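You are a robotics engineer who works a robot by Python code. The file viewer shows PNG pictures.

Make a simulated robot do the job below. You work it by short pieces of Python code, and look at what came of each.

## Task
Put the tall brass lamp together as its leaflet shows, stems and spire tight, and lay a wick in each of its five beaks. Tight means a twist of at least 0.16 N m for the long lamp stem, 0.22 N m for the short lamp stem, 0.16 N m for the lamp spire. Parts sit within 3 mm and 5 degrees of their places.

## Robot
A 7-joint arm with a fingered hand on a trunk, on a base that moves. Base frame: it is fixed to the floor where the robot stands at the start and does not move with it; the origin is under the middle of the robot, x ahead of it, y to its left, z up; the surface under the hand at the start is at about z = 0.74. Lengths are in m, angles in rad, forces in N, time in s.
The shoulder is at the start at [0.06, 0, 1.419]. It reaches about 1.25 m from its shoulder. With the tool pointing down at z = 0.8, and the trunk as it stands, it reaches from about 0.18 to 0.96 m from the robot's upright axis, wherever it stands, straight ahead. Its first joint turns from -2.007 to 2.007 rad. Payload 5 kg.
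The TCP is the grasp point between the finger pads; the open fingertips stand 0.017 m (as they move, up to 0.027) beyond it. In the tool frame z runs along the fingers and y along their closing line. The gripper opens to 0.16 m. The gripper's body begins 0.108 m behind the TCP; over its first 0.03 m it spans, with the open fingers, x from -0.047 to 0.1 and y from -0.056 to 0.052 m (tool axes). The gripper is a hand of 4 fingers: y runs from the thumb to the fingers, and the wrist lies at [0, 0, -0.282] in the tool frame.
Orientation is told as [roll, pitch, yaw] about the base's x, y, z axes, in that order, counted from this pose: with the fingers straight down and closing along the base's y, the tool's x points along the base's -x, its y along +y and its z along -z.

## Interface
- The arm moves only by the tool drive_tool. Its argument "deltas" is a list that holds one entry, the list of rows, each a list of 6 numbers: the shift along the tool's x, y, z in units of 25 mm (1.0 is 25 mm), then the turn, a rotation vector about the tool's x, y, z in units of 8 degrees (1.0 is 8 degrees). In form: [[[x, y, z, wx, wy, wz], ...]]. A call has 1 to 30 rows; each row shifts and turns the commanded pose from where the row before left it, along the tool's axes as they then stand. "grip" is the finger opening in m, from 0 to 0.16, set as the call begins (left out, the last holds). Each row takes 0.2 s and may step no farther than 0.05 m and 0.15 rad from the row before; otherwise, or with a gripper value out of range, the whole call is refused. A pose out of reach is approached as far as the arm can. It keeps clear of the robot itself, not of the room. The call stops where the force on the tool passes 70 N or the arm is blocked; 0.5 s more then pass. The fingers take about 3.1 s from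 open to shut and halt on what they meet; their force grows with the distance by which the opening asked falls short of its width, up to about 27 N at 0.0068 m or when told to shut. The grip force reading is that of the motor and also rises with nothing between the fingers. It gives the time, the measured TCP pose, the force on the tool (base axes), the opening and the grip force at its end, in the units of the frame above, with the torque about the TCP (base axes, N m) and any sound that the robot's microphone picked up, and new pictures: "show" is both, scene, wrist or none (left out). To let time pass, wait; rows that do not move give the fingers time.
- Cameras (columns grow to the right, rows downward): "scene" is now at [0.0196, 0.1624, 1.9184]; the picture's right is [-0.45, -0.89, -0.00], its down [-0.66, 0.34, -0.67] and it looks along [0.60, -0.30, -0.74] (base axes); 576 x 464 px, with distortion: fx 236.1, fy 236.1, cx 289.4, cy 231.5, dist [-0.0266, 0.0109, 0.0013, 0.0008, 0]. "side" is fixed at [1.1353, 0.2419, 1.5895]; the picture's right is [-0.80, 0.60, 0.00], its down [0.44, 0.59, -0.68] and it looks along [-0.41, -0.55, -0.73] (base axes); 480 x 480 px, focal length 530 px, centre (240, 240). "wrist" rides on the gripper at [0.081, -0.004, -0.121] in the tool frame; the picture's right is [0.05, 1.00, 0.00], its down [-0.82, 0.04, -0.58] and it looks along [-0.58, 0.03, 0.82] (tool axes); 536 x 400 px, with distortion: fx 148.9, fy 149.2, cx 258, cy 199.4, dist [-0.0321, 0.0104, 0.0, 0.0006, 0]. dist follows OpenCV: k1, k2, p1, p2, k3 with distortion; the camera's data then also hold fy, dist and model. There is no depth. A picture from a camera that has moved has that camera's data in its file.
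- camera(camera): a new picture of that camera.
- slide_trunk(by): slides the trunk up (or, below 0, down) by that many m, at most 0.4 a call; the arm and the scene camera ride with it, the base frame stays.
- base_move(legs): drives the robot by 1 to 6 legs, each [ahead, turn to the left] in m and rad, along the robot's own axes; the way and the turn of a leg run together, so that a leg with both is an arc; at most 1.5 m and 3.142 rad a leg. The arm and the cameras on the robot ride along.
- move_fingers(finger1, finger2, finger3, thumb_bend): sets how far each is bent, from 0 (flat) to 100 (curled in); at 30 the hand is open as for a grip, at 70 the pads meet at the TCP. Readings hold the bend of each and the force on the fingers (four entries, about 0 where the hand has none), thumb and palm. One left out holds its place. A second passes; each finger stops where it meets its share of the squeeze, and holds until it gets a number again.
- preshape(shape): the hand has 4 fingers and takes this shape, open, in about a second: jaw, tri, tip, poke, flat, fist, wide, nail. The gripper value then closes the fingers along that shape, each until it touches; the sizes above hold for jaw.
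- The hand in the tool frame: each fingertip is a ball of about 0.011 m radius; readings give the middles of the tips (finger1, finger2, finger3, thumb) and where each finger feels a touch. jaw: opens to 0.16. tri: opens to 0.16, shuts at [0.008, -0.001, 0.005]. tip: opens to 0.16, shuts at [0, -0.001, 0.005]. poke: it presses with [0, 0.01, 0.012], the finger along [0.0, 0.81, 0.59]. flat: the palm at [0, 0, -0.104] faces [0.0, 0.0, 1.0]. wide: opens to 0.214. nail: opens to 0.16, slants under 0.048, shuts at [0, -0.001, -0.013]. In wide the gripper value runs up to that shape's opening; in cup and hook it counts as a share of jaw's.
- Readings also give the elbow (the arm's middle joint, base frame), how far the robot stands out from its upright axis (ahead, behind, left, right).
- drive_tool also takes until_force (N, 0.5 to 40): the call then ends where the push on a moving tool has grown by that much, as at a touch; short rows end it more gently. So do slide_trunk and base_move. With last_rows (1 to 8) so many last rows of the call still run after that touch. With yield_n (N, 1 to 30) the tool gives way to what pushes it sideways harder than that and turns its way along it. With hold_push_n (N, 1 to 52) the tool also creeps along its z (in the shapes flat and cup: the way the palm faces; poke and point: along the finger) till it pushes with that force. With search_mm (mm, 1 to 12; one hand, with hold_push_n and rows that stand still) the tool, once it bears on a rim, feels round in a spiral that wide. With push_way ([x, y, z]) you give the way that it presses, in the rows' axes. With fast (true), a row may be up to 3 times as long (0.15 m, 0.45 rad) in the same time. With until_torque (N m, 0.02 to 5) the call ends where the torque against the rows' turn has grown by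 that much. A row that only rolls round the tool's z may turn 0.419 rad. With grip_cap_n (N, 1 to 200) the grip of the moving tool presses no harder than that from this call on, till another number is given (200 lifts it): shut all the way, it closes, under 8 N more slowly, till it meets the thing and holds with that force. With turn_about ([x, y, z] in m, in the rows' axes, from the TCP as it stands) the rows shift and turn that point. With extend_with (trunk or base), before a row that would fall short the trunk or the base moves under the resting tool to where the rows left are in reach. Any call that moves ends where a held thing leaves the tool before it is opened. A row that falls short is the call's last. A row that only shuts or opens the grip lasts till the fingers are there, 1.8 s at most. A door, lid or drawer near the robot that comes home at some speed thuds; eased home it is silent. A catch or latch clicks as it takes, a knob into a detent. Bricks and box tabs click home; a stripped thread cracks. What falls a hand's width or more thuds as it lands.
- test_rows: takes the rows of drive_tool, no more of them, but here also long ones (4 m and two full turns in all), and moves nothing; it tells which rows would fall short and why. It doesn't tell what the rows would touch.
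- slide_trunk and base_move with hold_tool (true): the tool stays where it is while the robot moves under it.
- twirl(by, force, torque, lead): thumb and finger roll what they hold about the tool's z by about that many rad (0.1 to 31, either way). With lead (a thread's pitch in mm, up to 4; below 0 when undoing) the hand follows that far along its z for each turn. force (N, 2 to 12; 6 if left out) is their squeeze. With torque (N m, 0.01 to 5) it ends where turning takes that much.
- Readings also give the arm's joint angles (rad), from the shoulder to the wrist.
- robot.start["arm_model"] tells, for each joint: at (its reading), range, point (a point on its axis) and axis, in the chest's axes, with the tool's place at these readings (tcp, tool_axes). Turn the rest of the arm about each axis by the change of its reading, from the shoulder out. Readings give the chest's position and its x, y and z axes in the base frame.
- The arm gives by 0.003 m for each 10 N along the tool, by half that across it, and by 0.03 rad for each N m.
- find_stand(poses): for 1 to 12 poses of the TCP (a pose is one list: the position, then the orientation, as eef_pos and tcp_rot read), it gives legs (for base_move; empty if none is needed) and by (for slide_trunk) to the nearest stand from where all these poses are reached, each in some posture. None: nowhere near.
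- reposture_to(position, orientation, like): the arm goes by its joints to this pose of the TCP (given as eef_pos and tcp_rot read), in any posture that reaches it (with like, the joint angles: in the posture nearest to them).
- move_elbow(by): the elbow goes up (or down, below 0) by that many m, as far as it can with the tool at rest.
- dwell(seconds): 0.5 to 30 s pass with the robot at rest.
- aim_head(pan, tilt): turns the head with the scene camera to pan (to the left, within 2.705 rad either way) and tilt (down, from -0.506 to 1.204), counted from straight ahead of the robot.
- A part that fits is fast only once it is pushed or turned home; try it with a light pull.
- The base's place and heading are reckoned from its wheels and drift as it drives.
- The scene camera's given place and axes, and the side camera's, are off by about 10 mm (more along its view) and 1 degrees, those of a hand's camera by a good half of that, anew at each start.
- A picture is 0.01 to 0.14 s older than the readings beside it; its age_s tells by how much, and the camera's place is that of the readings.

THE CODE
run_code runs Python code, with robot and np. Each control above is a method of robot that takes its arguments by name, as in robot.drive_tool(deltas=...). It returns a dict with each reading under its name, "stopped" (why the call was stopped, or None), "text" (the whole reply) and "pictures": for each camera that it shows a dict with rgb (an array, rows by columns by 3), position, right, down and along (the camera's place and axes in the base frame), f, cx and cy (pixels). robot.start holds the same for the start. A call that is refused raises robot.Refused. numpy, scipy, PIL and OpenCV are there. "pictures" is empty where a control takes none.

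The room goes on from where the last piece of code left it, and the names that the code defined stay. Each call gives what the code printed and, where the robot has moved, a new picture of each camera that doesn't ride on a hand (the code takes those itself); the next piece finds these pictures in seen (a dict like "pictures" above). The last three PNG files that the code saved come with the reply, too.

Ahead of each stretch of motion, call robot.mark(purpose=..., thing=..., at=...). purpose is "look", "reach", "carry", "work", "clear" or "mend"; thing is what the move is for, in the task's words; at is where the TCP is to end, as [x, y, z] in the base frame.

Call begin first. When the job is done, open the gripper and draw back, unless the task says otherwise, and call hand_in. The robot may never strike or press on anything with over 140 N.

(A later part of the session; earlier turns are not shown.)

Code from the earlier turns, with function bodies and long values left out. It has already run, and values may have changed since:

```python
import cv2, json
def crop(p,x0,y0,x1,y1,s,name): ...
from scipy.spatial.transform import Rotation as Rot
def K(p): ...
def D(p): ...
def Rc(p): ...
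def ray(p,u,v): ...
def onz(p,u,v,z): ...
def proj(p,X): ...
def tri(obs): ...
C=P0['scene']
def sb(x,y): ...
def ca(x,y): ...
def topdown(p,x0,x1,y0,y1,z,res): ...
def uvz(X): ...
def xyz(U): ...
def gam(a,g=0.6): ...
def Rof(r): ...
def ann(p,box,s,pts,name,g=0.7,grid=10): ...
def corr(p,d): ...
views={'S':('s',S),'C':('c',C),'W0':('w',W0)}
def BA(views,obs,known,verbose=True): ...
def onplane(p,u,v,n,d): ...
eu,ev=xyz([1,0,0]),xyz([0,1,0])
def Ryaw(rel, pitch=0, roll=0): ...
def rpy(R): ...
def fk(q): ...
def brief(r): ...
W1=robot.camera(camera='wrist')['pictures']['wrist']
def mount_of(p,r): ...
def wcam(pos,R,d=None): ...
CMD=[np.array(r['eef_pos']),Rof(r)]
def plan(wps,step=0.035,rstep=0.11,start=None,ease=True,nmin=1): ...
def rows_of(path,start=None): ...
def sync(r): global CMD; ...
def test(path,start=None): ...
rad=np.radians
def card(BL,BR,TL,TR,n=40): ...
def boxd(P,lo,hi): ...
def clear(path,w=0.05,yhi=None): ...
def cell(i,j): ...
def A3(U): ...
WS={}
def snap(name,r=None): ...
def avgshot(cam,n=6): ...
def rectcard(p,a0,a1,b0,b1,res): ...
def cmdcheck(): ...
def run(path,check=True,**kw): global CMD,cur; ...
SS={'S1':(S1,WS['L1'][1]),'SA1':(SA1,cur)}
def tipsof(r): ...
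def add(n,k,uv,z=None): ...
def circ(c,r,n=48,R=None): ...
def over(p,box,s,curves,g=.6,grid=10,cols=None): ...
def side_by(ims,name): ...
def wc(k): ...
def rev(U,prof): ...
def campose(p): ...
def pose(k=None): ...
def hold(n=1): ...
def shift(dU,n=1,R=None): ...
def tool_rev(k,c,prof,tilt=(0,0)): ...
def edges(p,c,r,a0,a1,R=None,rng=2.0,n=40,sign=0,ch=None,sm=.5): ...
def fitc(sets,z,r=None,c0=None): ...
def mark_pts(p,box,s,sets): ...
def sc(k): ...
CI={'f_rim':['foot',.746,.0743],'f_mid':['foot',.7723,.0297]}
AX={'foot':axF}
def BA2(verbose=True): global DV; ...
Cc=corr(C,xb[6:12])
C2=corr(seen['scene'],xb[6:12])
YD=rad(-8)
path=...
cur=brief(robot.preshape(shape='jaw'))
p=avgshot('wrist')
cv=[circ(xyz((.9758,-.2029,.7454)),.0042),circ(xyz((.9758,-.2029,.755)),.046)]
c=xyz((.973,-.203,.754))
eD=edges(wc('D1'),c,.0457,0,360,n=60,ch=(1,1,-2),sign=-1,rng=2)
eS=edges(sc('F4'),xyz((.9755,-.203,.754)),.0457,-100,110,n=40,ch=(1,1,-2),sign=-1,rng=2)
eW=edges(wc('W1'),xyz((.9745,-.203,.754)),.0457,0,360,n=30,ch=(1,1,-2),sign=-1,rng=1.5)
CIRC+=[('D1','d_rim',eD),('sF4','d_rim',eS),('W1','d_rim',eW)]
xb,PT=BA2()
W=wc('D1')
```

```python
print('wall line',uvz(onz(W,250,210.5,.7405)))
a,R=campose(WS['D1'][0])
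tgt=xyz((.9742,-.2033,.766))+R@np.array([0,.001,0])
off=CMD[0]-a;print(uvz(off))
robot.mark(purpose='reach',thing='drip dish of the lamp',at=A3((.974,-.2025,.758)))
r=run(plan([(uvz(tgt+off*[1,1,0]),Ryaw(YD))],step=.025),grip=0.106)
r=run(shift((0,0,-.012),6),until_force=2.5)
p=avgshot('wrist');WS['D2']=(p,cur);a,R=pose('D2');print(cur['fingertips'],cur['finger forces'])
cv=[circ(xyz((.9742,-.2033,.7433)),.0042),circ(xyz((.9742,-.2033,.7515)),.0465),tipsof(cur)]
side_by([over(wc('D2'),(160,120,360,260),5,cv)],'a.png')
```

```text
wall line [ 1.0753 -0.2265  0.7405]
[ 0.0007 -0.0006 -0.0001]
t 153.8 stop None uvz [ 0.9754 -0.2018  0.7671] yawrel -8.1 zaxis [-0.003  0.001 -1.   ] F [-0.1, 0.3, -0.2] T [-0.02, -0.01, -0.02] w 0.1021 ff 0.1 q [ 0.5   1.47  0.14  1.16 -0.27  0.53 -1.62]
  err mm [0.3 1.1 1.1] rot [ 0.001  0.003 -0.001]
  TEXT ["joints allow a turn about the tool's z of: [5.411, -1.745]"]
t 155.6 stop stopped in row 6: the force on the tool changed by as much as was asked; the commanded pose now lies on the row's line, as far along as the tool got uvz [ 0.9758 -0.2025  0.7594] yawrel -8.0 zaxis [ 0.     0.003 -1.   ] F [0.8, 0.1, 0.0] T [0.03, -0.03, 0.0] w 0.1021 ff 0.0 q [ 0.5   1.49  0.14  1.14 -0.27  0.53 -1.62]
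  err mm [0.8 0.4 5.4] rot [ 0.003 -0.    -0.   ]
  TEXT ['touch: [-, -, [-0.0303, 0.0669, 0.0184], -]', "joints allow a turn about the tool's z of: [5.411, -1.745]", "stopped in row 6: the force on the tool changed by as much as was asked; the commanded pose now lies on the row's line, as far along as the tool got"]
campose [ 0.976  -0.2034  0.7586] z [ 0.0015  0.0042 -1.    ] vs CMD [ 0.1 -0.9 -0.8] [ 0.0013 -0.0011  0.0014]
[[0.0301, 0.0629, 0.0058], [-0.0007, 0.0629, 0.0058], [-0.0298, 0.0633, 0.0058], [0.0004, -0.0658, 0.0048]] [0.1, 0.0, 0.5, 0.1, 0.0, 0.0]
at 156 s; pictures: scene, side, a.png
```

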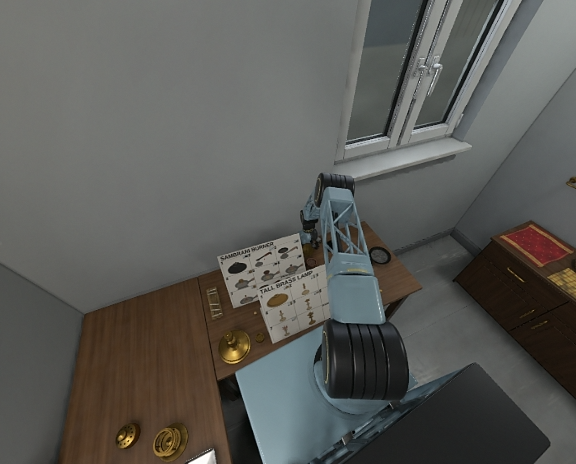

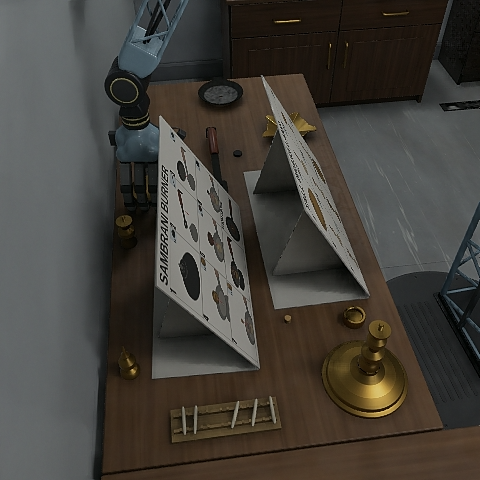

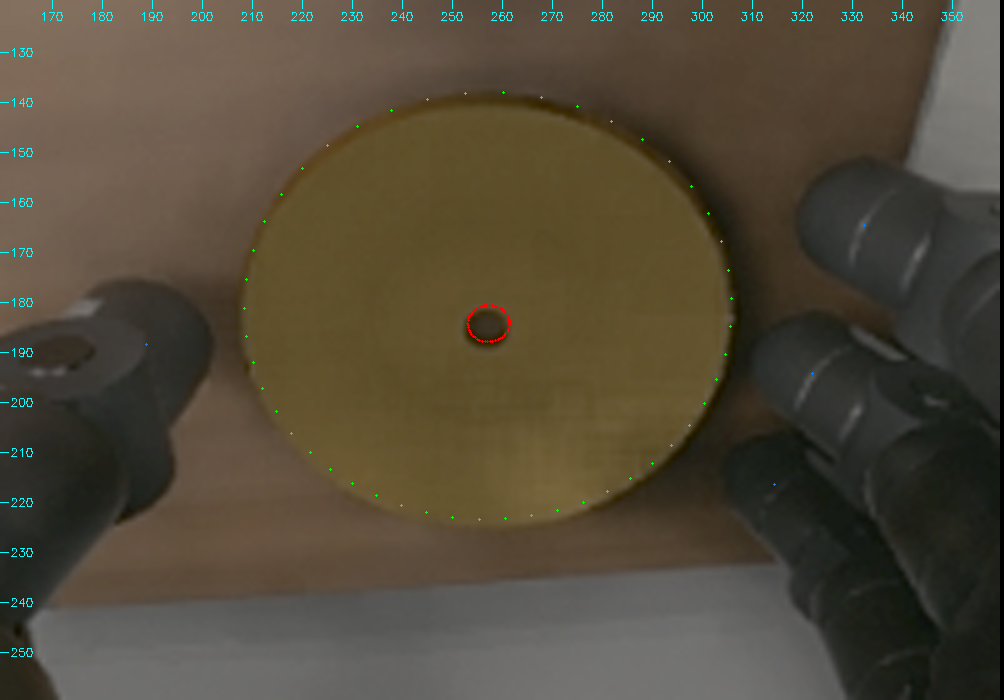

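```python
r=run(hold(1),grip=0.07,grip_cap_n=14,check=False)
print(cur['fingertips'],cur['finger forces'])
p=avgshot('wrist');WS['D3']=(p,cur);a,R=pose('D3')
cv=[circ(xyz((.9742,-.2033,.7443)),.0042),circ(xyz((.9742,-.2033,.7535)),.0465),tipsof(cur)]
side_by([over(wc('D3'),(160,120,360,260),5,cv)],'a.png')
```

```text
t 157.2 stop None uvz [ 0.9758 -0.2036  0.7575] yawrel -8.0 zaxis [-0.001  0.002 -1.   ] F [-0.4, -0.4, 2.0] T [-0.05, -0.02, -0.02] w 0.0821 ff 14.0 q [ 0.5   1.48  0.14  1.15 -0.27  0.53 -1.62]
  err mm [-0.1 -1.1 -1.9] rot [-0.001  0.001  0.001]
  TEXT ['mean force: [-0.12, 0.03, 1.01]', 'touch: [[0.0259, 0.0407, 0.0076], [0.0014, 0.0479, 0.0068], [-0.0259, 0.0416, 0.0103], [-0.0011, -0.0465, 0.0061]]', "joints allow a turn about the tool's z of: [5.411, -1.745]"]
[[0.0299, 0.0476, 0.0062], [0.0001, 0.0551, 0.0062], [-0.0297, 0.0459, 0.0059], [0.0001, -0.0561, 0.0048]] [3.0, 8.3, 2.4, 0.0, 13.3, 0.1]
campose [ 0.9741 -0.2022  0.7585] z [ 0.0018  0.0024 -1.    ] vs CMD [-1.8  0.3 -0.9] [-0.0006 -0.0013 -0.0019]
at 157 s; pictures: scene, side, a.png
```

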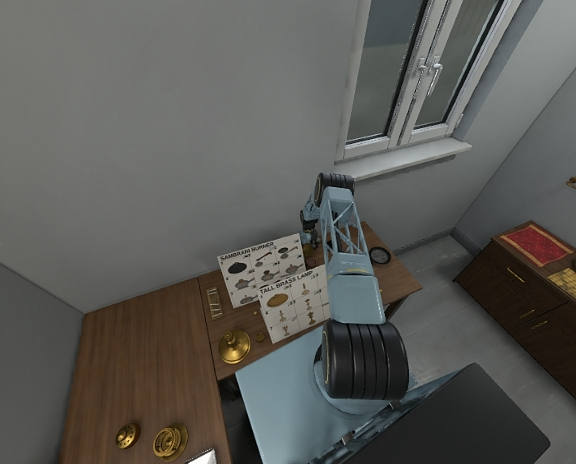

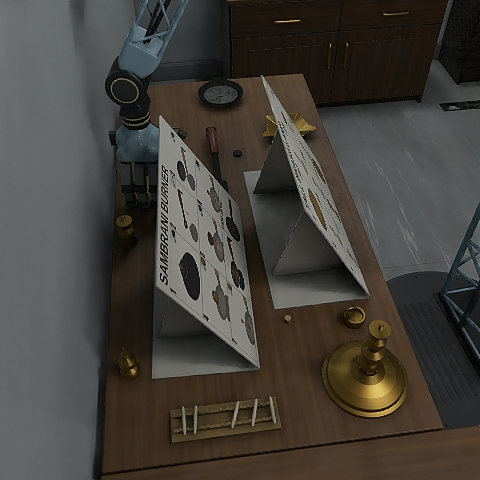

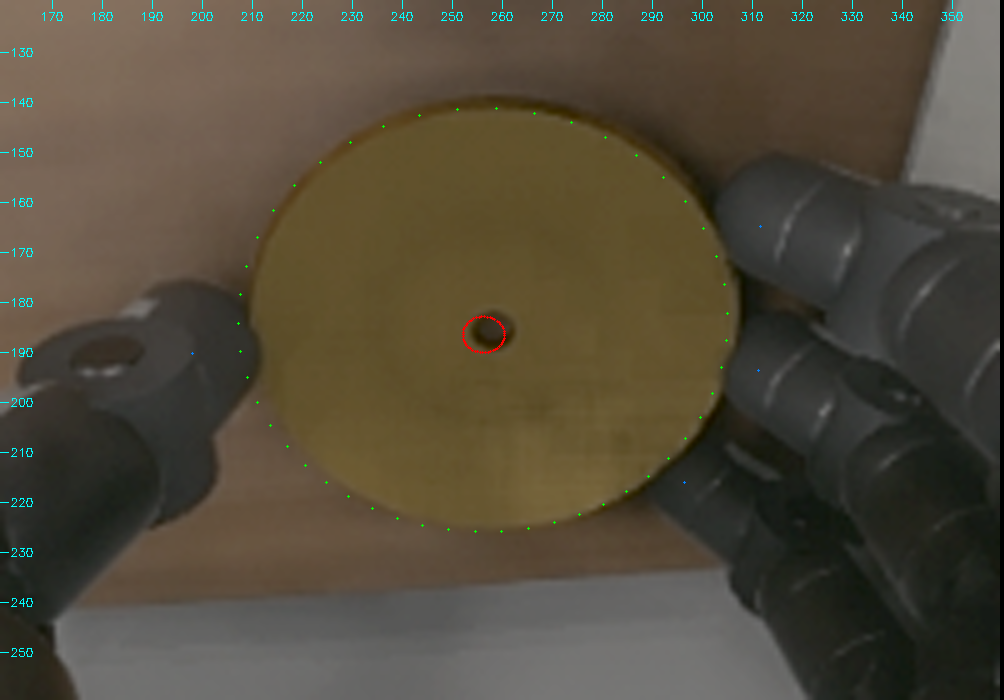

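```python
axF=AX['foot'];YL=rad(55)
robot.mark(purpose='carry',thing='drip dish of the lamp',at=A3((*axF,.913)))
path=plan([((.975,-.206,.785),Ryaw(YD)),((.972,-.222,.98),Ryaw(YD)),((.90,-.15,1.07),Ryaw(rad(3))),((.70,.20,1.07),Ryaw(rad(42))),((.612,.335,1.02),Ryaw(YL)),((*axF,.94),Ryaw(YL))],step=.042)
print(len(path));clear(path,.12)
r=run(path);print(cur['finger forces'])
p=avgshot('wrist');WS['D4']=(p,cur);a,R=pose('D4');SS['D4']=(avgshot('side'),cur)
cv=rev((*axF,.7906),[(.017,.1035),(.004,.1175),(.0744,-.0452)])+tool_rev('D4',(0,0,.018),[(.0042,.003),(.0465,.013)])
side_by([over(wc('D4'),(195,90,320,240),6,cv),over(sc('D4'),(330,270,430,380),8,cv)],'a.png')
```

```text
27
leaflet mm [ 30  33  33  24  24  24   9  23  46  50  51  60  74  67  54  50  50  50  50  50  48  54  81 100 106 109 109] wall min 43
t 158.3 stop stopped in row 4: the held thing left the tool; the commanded pose is now the measured one uvz [ 0.9769 -0.2079  0.8025] yawrel -8.0 zaxis [ 0.004 -0.001 -1.   ] F [0.8, 0.5, 1.0] T [-0.02, 0.06, -0.03] w 0.0694 ff 0.1 q [ 0.52  1.4   0.14  1.23 -0.28  0.53 -1.61]
  err mm [ 370.1 -553.6 -137.5] rot [ 0.002 -0.004 -1.099]
  TEXT ["joints allow a turn about the tool's z of: [5.411, -1.745]", 'stopped in row 4: the held thing left the tool; the commanded pose is now the measured one']
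[0.0, 0.0, 0.0, 0.1, 0.1, 0.0]
campose [ 0.9768 -0.2089  0.8029] z [ 0.0055  0.0022 -1.    ] vs CMD [-0.1 -1.   0.4] [ 0.0027 -0.0015 -0.001 ]
Traceback (most recent call last):
  File "code35", line 9, in <module>
    side_by([over(wc('D4'),(195,90,320,240),6,cv),over(sc('D4'),(330,270,430,380),8,cv)],'a.png')
             ~~~~^^^^^^^^^^^^^^^^^^^^^^^^^^^^^^^^
  File "code19", line 10, in over
    for q in uv: cv2.circle(im,(int(round(q[0]-.5)),int(round(q[1]-.5))),1,col,-1)
                 ~~~~~~~~~~^^^^^^^^^^^^^^^^^^^^^^^^^^^^^^^^^^^^^^^^^^^^^^^^^^^^^^^
cv2.error: OpenCV(4.12.0) :-1: error: (-5:Bad argument) in function 'circle'
> Overload resolution failed:
>  - Can't parse 'center'. Sequence item with index 0 has a wrong type
>  - Can't parse 'center'. Sequence item with index 0 has a wrong type
at 158 s; pictures: scene, side
```

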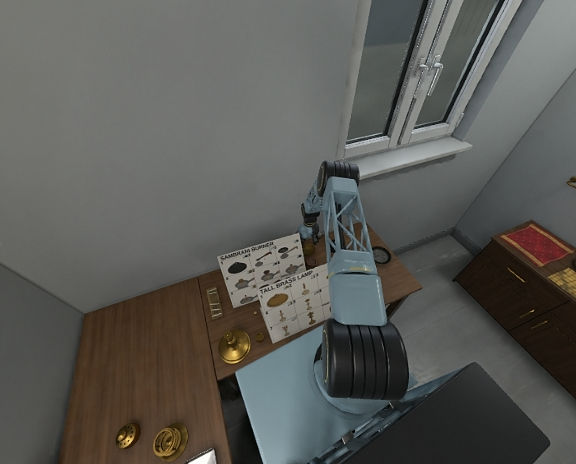

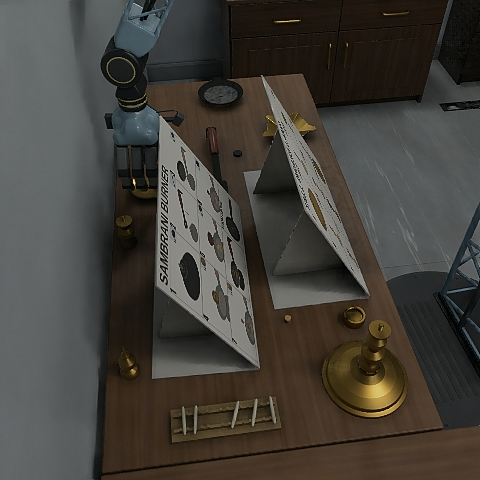

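```python
def over(p,box,s,curves,g=.6,grid=10,cols=None):
    im=ann(p,box,s,None,None,g,grid)
    for i,cv in enumerate(curves):
        uv=(proj(p,cv)-box[:2]+.5)*s
        col=(cols or [(255,0,0),(0,255,0),(0,128,255),(255,0,255),(0,255,255)]);col=col[i%len(col)]
        for q in uv:
            if np.abs(q).max()<5000: cv2.circle(im,(int(round(q[0]-.5)),int(round(q[1]-.5))),1,col,-1)
    return im
print(cur['text'])
cv=[circ(xyz((.9742,-.2033,.7443)),.0042),circ(xyz((.9742,-.2033,.7535)),.0465),tipsof(cur)]
side_by([over(wc('D4'),(160,90,360,260),5,cv),over(sc('D4'),(110,130,180,215),10,cv)],'a.png')
```

```text
time_s: 158.3
eef_pos: [0.7464, -0.6636, 0.8025]
tcp_rot: [0.0, -0.004, -0.656]
ft_force: [0.8, 0.5, 1.0]
ft_torque: [-0.02, 0.06, -0.03]
width: 0.0694
finger_force: 0.1
shape: jaw
bend: [53.0, 53.0, 53.0, 53.0]
finger forces: [0.0, 0.0, 0.0, 0.1, 0.1, 0.0]
fingertips: [[0.0299, 0.0446, 0.0059], [-0.0001, 0.0453, 0.0059], [-0.0301, 0.0451, 0.0068], [0.0003, -0.0464, 0.0033]]
joint angles: [0.515, 1.4, 0.143, 1.225, -0.279, 0.531, -1.614]
elbow: [0.5443, -0.4779, 1.4595]
joints allow a turn about the tool's z of: [5.411, -1.745]
trunk travel left (down, up): [-0.773, 0.217]
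robot x, y, heading: [0.2008, -0.047, -0.451]
stands out: [0.821, 0.31, 0.35, 0.412]
chest position: [0.2019, -0.047, 1.4183]
chest axes: [[0.9004, -0.4352, -0.0006], [0.4352, 0.9004, 0.0005], [0.0003, -0.0007, 1.0]]
head pan, tilt: [-0.469, 0.834]
stopped in row 4: the held thing left the tool; the commanded pose is now the measured one
at 158 s; pictures: a.png
```

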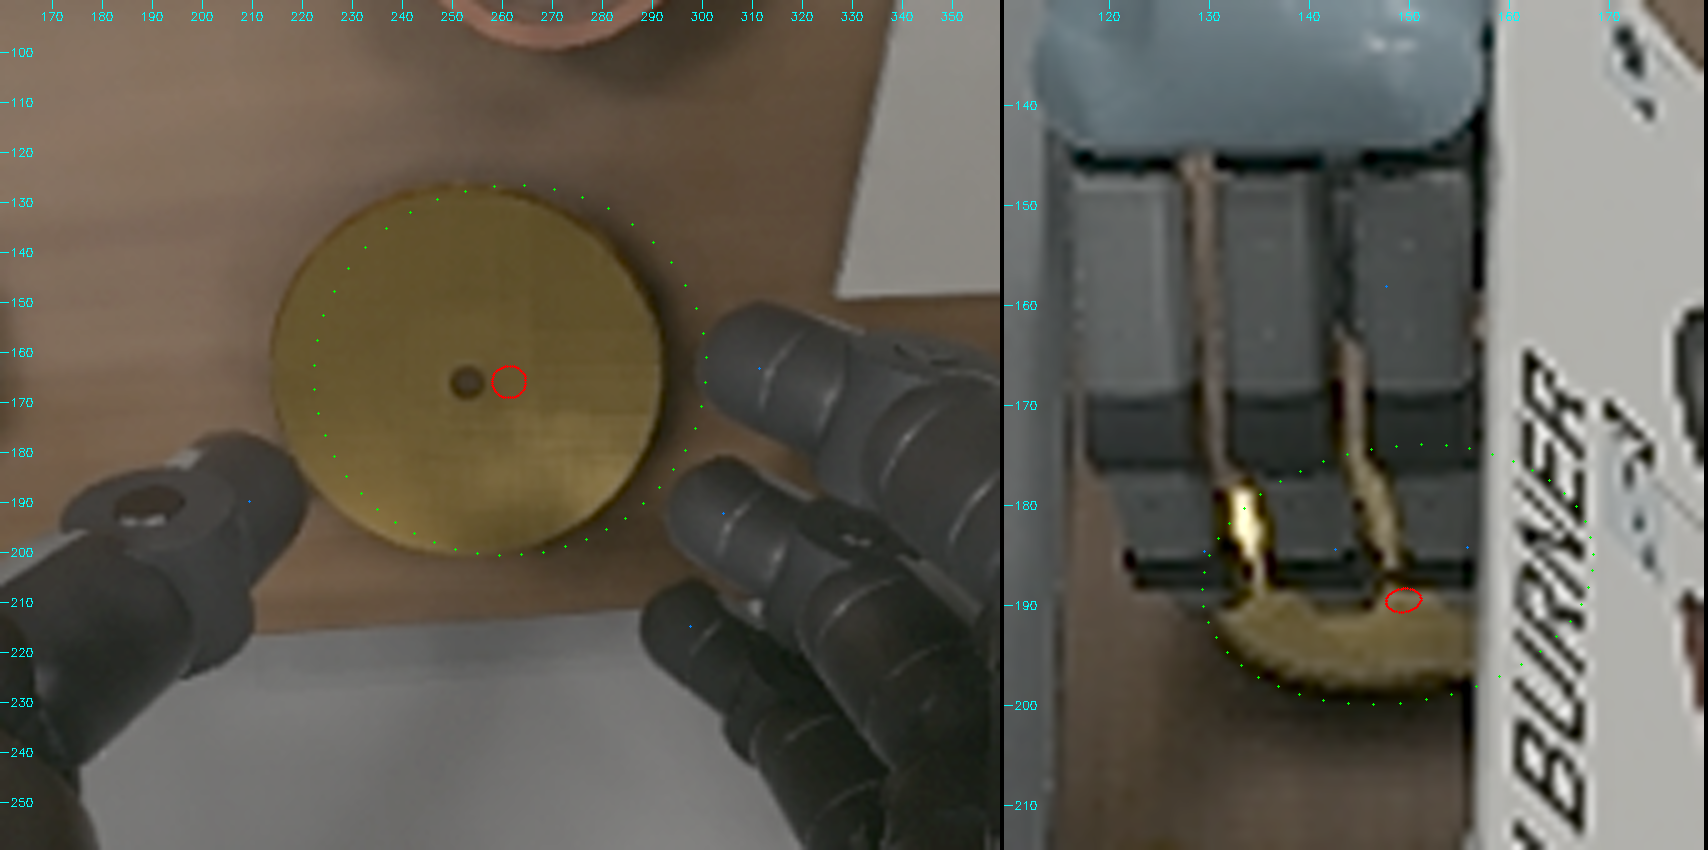

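```python
W=wc('D4');c=onz(W,253,166.2,.7440);print('hole',uvz(c))
a,R=campose(WS['D4'][0]);CMD=[(np.array(cur['eef_pos'])+a)/2,Rot.from_matrix([R,Rof(cur)]).mean().as_matrix()]
off=CMD[0]-a
Rg=Ryaw(YD,roll=rad(1.3))
tgt=np.r_[c[:2],.766]+Rg@np.array([0,.001,0])+off*[1,1,0]
robot.mark(purpose='mend',thing='drip dish of the lamp',at=[float(tgt[0]),float(tgt[1]),.758])
path=plan([(uvz(tgt)+[0,0,.026],Rg)],step=.004,ease=False)[:]
path=plan([(uvz(tgt)+[0,0,.024],Rg),(uvz(tgt),Rg)],step=.008);print(len(path))
r=run(path,grip=0.108)
r=run(shift((0,0,-.012),6),until_force=4)
p=avgshot('wrist');WS['D5']=(p,cur);a,R=pose('D5');print(cur['fingertips'],cur['finger forces'])
cv=[circ(c,.0042),circ(np.r_[c[:2],.7535],.0465),tipsof(cur)]
side_by([over(wc('D5'),(160,120,360,260),5,cv)],'a.png')
```

```text
hole [ 0.9737 -0.2137  0.744 ]
7
t 159.8 stop None uvz [ 0.9719 -0.2097  0.7669] yawrel -8.0 zaxis [ 0.003  0.019 -1.   ] F [0.1, -0.8, 0.3] T [0.02, -0.01, 0.03] w 0.1058 ff 0.1 q [ 0.53  1.47  0.16  1.16 -0.28  0.53 -1.64]
  err mm [-2.   2.5  0.9] rot [-0.004 -0.003 -0.   ]
  TEXT ["joints allow a turn about the tool's z of: [5.411, -1.745]"]
t 161.7 stop stopped in row 6: the force on the tool changed by as much as was asked; the commanded pose now lies on the row's line, as far along as the tool got uvz [ 0.9734 -0.2118  0.7571] yawrel -8.2 zaxis [ 0.003  0.017 -1.   ] F [-0.1, -0.6, 0.9] T [-0.02, 0.01, -0.01] w 0.1058 ff 0.1 q [ 0.53  1.49  0.16  1.14 -0.28  0.54 -1.64]
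  err mm [-0.4  0.4  3.1] rot [-0.006 -0.003 -0.003]
  TEXT ['touch: [-, -, -, [-0.0001, -0.075, 0.0173]]', "joints allow a turn about the tool's z of: [5.411, -1.745]", "stopped in row 6: the force on the tool changed by as much as was asked; the commanded pose now lies on the row's line, as far along as the tool got"]
campose [ 0.9727 -0.2114  0.7584] z [ 0.004   0.0181 -0.9998] vs CMD [-0.7  0.4  1.3] [ 0.0014 -0.0007  0.0023]
[[0.0303, 0.0642, 0.0055], [0.0001, 0.0642, 0.0069], [-0.0301, 0.0644, 0.0064], [-0.0005, -0.0663, 0.0041]] [0.1, 0.1, 0.0, 0.1, 0.7, 0.1]
at 162 s; pictures: scene, side, a.png
```

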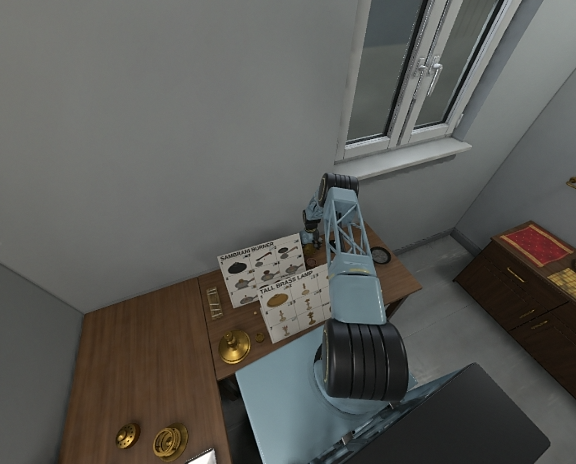

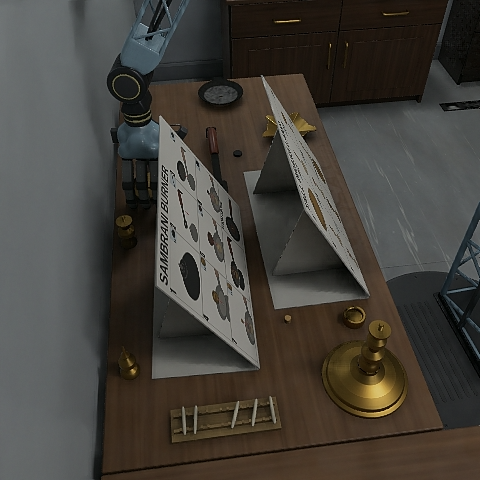

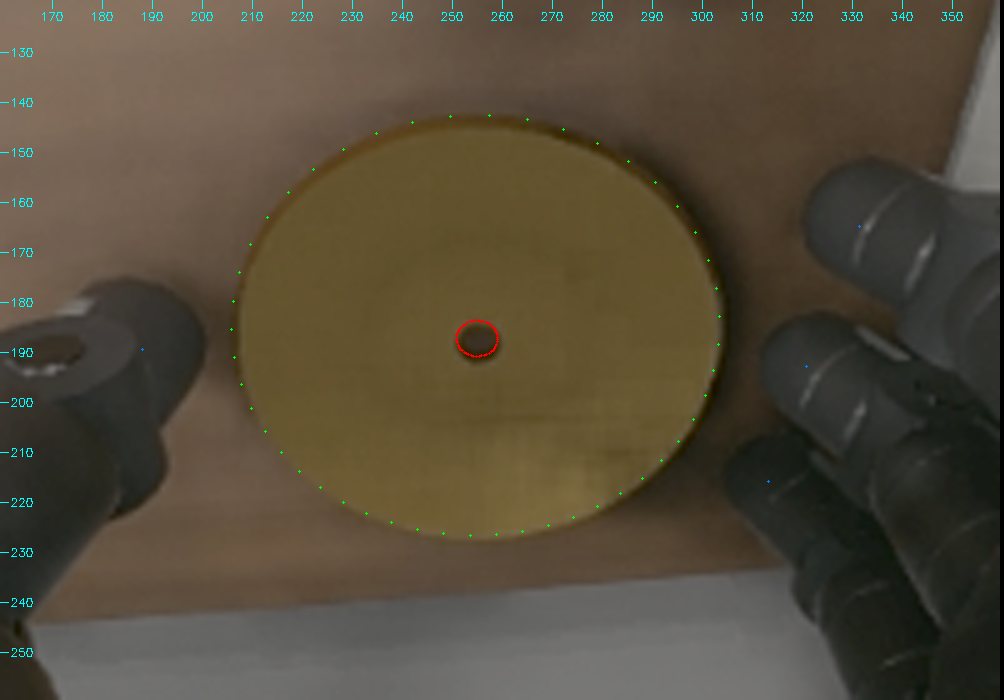

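```python
r=run(hold(6),grip=0.06,grip_cap_n=10,hold_push_n=7,check=False)
print(cur['fingertips'],cur['finger forces'],cur['bend'])
p=avgshot('wrist');WS['D6']=(p,cur);a,R=pose('D6')
cv=[circ(c,.0042),circ(np.r_[c[:2],.7535],.0465),tipsof(cur)]
side_by([over(wc('D6'),(160,120,360,260),5,cv)],'a.png')
```

```text
t 164.2 stop None uvz [ 0.9731 -0.2115  0.7572] yawrel -8.2 zaxis [ 0.003  0.015 -1.   ] F [-1.5, -1.3, 7.6] T [0.0, 0.09, -0.06] w 0.0821 ff 10.4 q [ 0.53  1.49  0.16  1.14 -0.28  0.53 -1.64]
  err mm [-0.3  0.3  0.1] rot [-0.002  0.    -0.   ]
  TEXT ['mean force: [-0.54, -0.75, 7.52]', 'touch: [[0.0302, 0.045, 0.0176], [0.001, 0.0456, 0.0088], [-0.0269, 0.0404, 0.0091], [-0.0011, -0.0545, 0.009]]', "joints allow a turn about the tool's z of: [5.411, -1.745]"]
[[0.029, 0.0446, 0.0065], [-0.0001, 0.0533, 0.0067], [-0.0307, 0.045, 0.0059], [-0.0001, -0.0584, 0.004]] [2.0, 5.2, 2.7, 0.1, 10.8, 0.0] [53.0, 49.0, 53.0, 48.0]
campose [ 0.9722 -0.2112  0.7591] z [ 0.0036  0.0167 -0.9999] vs CMD [-0.9  0.4  1.9] [ 0.002  -0.0005  0.0006]
at 164 s; pictures: scene, side, a.png
```

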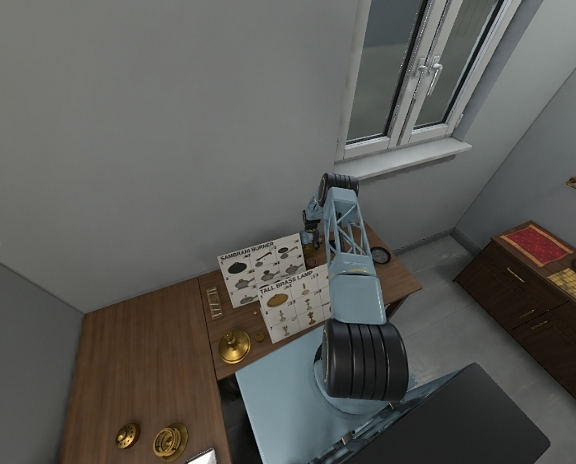

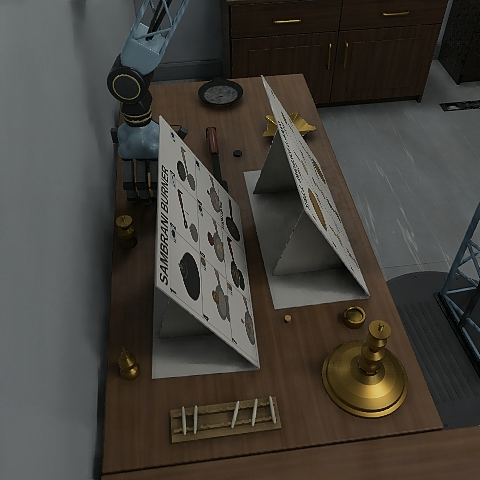

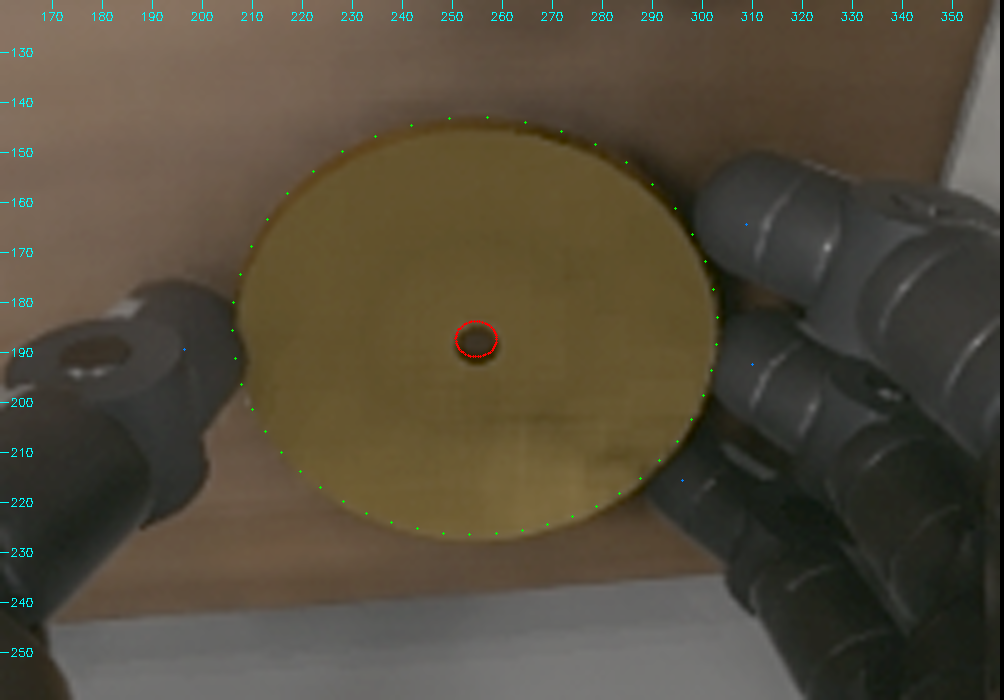

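```python
robot.mark(purpose='carry',thing='drip dish of the lamp',at=A3((*axF,.913)))
r=run(shift((0,0,.009),4)+[(CMD[0]+[0,0,.009],CMD[1])]*2)
print(cur['fingertips'],cur['finger forces'],cur['bend'])
p=avgshot('wrist');WS['D7']=(p,cur);a,R=pose('D7')
side_by([over(wc('D6'),(180,120,340,260),5,[]),over(wc('D7'),(180,120,340,260),5,[])],'a.png')
```

```text
t 165.9 stop None uvz [ 0.9723 -0.2109  0.7663] yawrel -8.0 zaxis [ 0.006  0.021 -1.   ] F [-0.7, -2.3, 4.0] T [0.09, -0.09, -0.02] w 0.0729 ff 10.1 q [ 0.54  1.48  0.16  1.16 -0.28  0.54 -1.64]
  err mm [-0.8  0.7  0.1] rot [ 0.007 -0.003  0.003]
  TEXT ['mean force: [-0.76, -1.16, 2.41]', 'touch: [[0.0273, 0.038, 0.0147], [0.0041, 0.0484, 0.0184], [-0.0243, 0.0404, 0.0179], [-0.0011, -0.0428, 0.0037]]', "joints allow a turn about the tool's z of: [5.411, -1.745]"]
[[0.0304, 0.0415, 0.0058], [0.0006, 0.0484, 0.0062], [-0.0299, 0.0418, 0.0055], [0.0006, -0.0526, 0.004]] [2.3, 3.9, 3.0, 0.0, 9.2, 0.0] [55.0, 51.0, 54.0, 50.0]
campose [ 0.9708 -0.2117  0.7675] z [ 0.0055  0.022  -0.9997] vs CMD [-2.4 -0.1  1.3] [ 0.0073 -0.0024  0.0025]
at 166 s; pictures: scene, side, a.png
```

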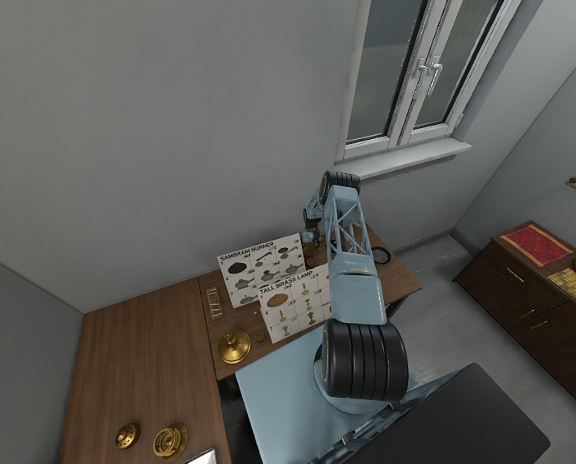

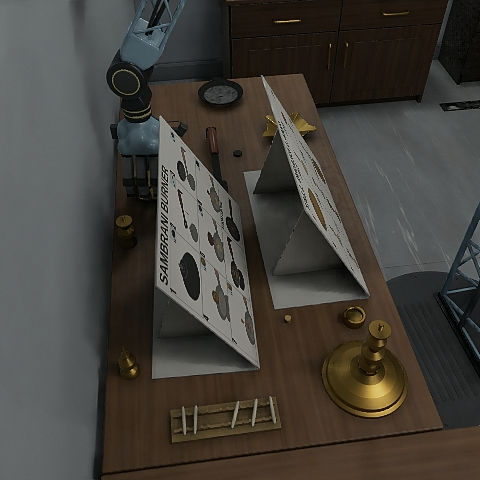

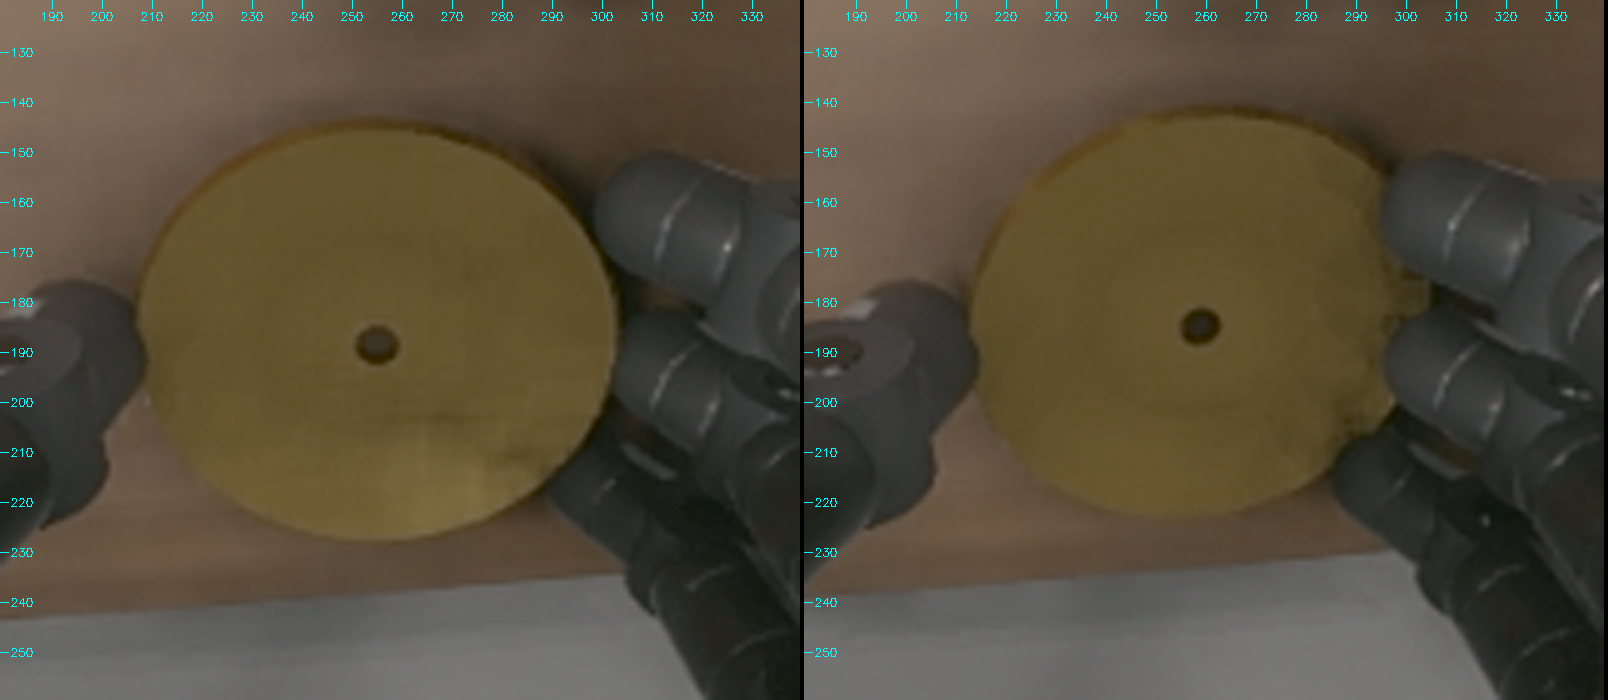

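```python
robot.mark(purpose='mend',thing='drip dish of the lamp',at=A3((.968,-.208,.779)))
Rg=Ryaw(YD,roll=rad(1.0))
r=run(hold(2)+plan([(uvz(CMD[0])+[-.004,.003,.013],Rg)],step=.005),grip=0.11)
cur=brief(robot.move_fingers(finger1=75));print(cur['fingertips'],cur['bend'],cur['finger forces'])
p=avgshot('wrist');WS['D8']=(p,cur);a,R=pose('D8')
side_by([over(wc('D8'),(160,100,360,260),5,[tipsof(cur)])],'a.png')
```

```text
t 169.4 stop None uvz [ 0.9673 -0.2073  0.7778] yawrel -8.1 zaxis [-0.004  0.022 -1.   ] F [0.6, -0.1, -0.4] T [-0.01, -0.02, 0.0] w 0.1102 ff 0.1 q [ 0.54  1.45  0.16  1.19 -0.28  0.53 -1.63]
  err mm [-1.9  1.3 -1.4] rot [ 0.004  0.004 -0.001]
  TEXT ["joints allow a turn about the tool's z of: [5.411, -1.745]"]
t 170.6 stop None uvz [ 0.9675 -0.2074  0.7777] yawrel -8.1 zaxis [-0.004  0.022 -1.   ] F [0.8, 0.4, -0.3] T [0.02, 0.0, -0.01] w 0.1004 ff 0.0 q [ 0.54  1.45  0.16  1.19 -0.28  0.54 -1.63]
[[0.0296, 0.043, 0.0069], [0.0008, 0.0654, 0.0055], [-0.0294, 0.0647, 0.0068], [0.0001, -0.069, 0.0036]] [53.0, 42.0, 43.0, 43.0] [0.1, 0.1, 0.0, 0.0, 0.0, 0.0]
campose [ 0.9668 -0.209   0.777 ] z [-0.0044  0.0213 -0.9998] vs CMD [-2.3 -0.5 -2.2] [ 0.0039  0.0044 -0.0014]
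at 171 s; pictures: scene, side, a.png
```

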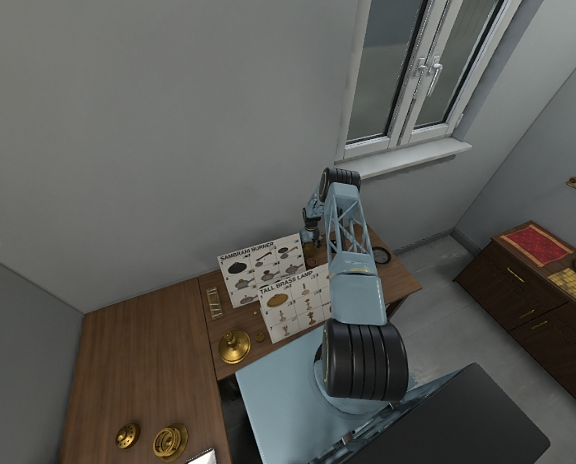

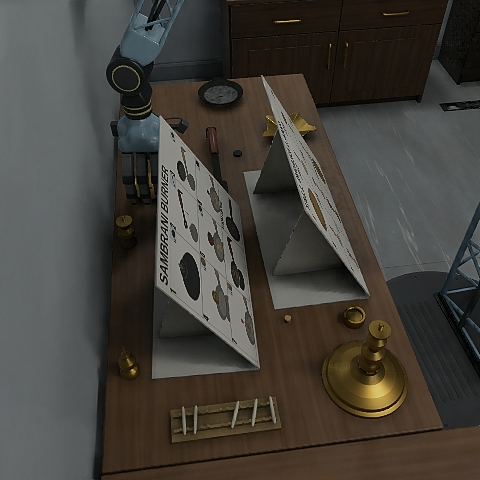

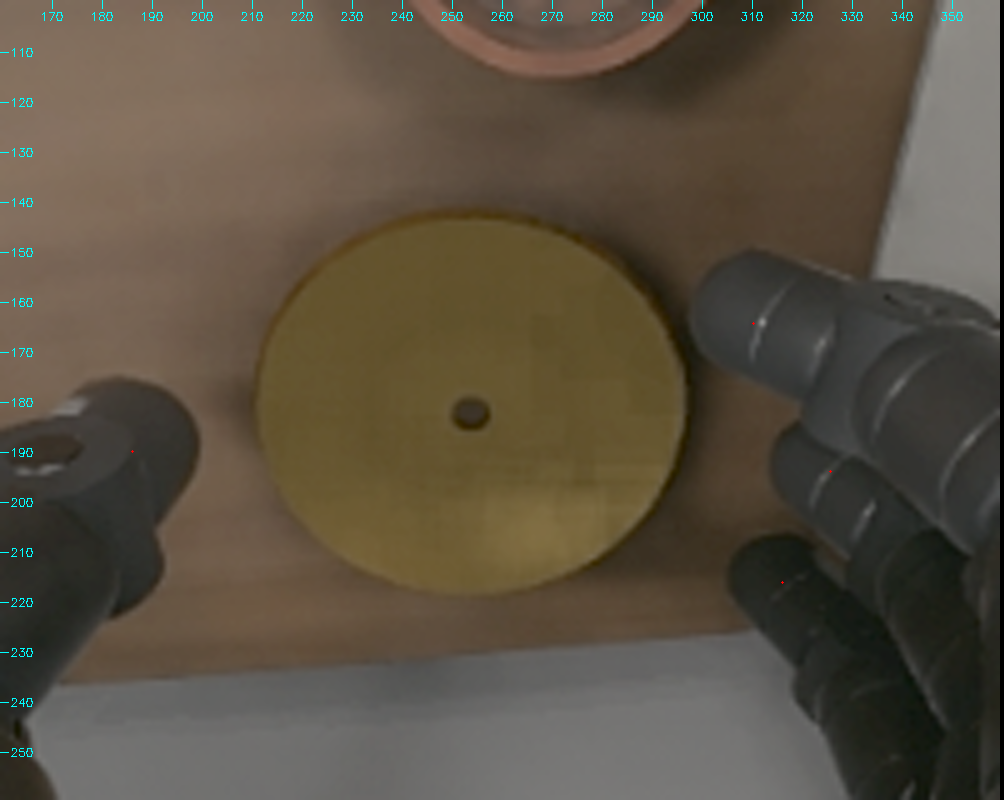

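```python
print(cur['text'][-330:])
cur=brief(robot.dwell(seconds=1.5));print(cur['fingertips'],cur['bend'],cur['finger forces'])
p=avgshot('wrist');WS['D8']=(p,cur);a,R=pose('D8')
side_by([over(wc('D8'),(160,100,360,260),5,[tipsof(cur)])],'a.png')
```

```text
32]
elbow: [0.5372, -0.4847, 1.4339]
trunk travel left (down, up): [-0.773, 0.217]
robot x, y, heading: [0.2005, -0.0469, -0.451]
stands out: [0.815, 0.31, 0.35, 0.418]
chest position: [0.2005, -0.0453, 1.418]
chest axes: [[0.9004, -0.435, -0.0001], [0.435, 0.9004, 0.0001], [0.0001, -0.0002, 1.0]]
head pan, tilt: [-0.469, 0.833]
t 172.1 stop None uvz [ 0.9675 -0.2074  0.7777] yawrel -8.1 zaxis [-0.004  0.022 -1.   ] F [0.4, -0.6, 0.0] T [0.02, -0.02, 0.02] w 0.0773 ff 0.1 q [ 0.54  1.45  0.16  1.19 -0.28  0.54 -1.63]
[[0.0302, 0.0194, 0.0029], [0.0008, 0.0654, 0.0055], [-0.0294, 0.0647, 0.0068], [0.0001, -0.069, 0.0036]] [67.0, 42.0, 43.0, 44.0] [0.0, 0.0, 0.0, 0.0, 0.0, 0.0]
campose [ 0.9668 -0.209   0.777 ] z [-0.0044  0.0213 -0.9998] vs CMD [-2.3 -0.5 -2.2] [ 0.0039  0.0044 -0.0014]
at 172 s; pictures: scene, side, a.png
```

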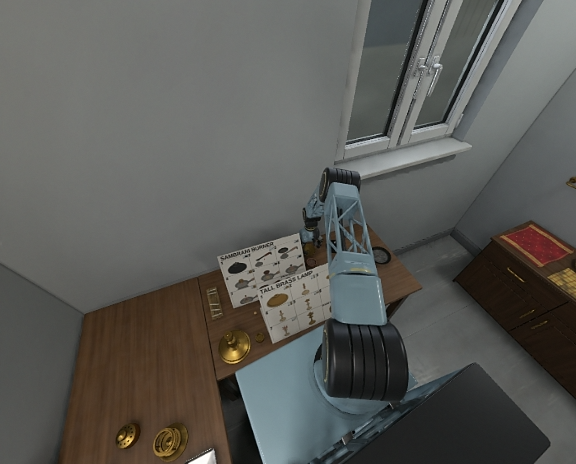

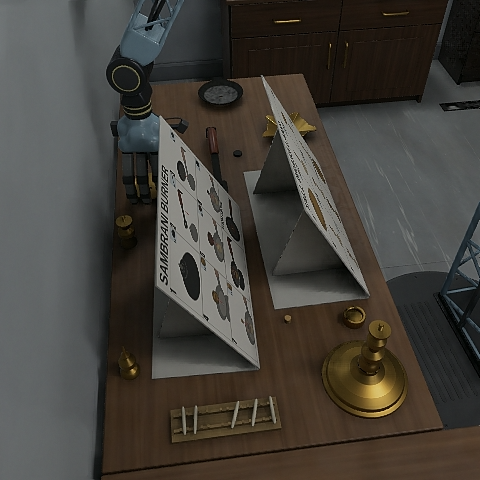

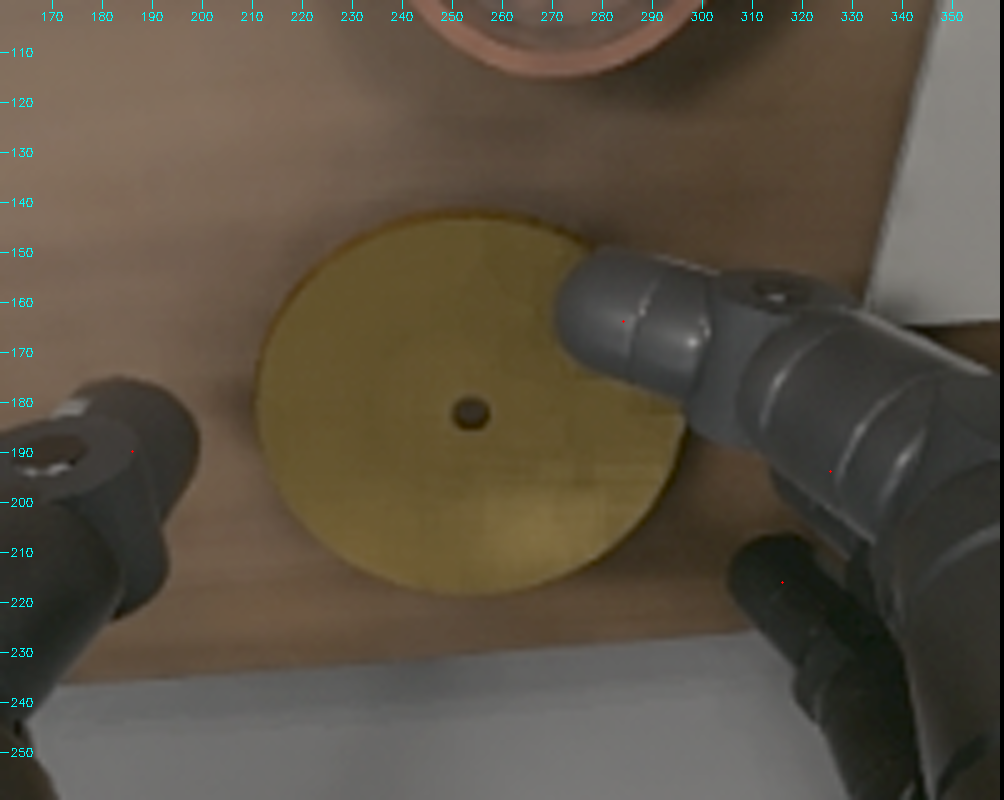

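```python
W=wc('D8');c=onz(W,253.8,182.3,.7440);a,R=campose(WS['D8'][0]);print('hole',uvz(c),'tool',(c-a)@R)
zt=.7615
want=np.r_[c[:2],.755]+R@np.array([.0047,.0015,0]);want[2]=zt
d=want-a;print(uvz(d))
p0=CMD[0].copy();R_=CMD[1]
path=[(p0+d*[f,f,g],R_) for f,g in [(.4,.05),(.8,.1),(1,.18),(1,.3),(1,.42),(1,.55),(1,.7),(1,.85),(1,1),(1,1),(1,1)]]
r=run(path,until_force=9);print(cur['fingertips'],cur['bend'],cur['finger forces'])
p=avgshot('wrist');WS['D9']=(p,cur);a,R=pose('D9');SS['D9']=(avgshot('side'),cur)
side_by([over(wc('D9'),(160,100,360,260),5,[tipsof(cur)]),over(sc('D9'),(110,150,180,215),10,[])],'a.png')
```

```text
hole [ 0.9718 -0.2127  0.744 ] tool [-0.0057 -0.0036  0.0329]
[ 0.0006 -0.0015 -0.0155]
t 174.7 stop None uvz [ 0.9686 -0.2094  0.7621] yawrel -8.1 zaxis [-0.006  0.022 -1.   ] F [0.9, -1.1, 2.5] T [0.07, 0.07, 0.01] w 0.059 ff 1.2 q [ 0.54  1.48  0.16  1.16 -0.28  0.54 -1.64]
  err mm [-1.1  0.7 -1.6] rot [ 0.005  0.006 -0.001]
  TEXT ['mean force: [0.77, -0.11, 1.54]', 'touch: [[0.0374, -0.0057, 0.0097], -, -, -]', "joints allow a turn about the tool's z of: [5.411, -1.745]"]
[[0.03, -0.0005, -0.0013], [0.0008, 0.0654, 0.0055], [-0.0294, 0.0647, 0.0068], [0.0001, -0.069, 0.0036]] [75.0, 42.0, 43.0, 44.0] [2.6, 0.0, 0.0, 0.0, 0.0, 0.0]
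campose [ 0.9673 -0.2098  0.7634] z [-0.0048  0.0217 -0.9998] vs CMD [-2.4  0.3 -0.3] [ 0.0043  0.0049 -0.0017]
at 175 s; pictures: scene, side, a.png
```

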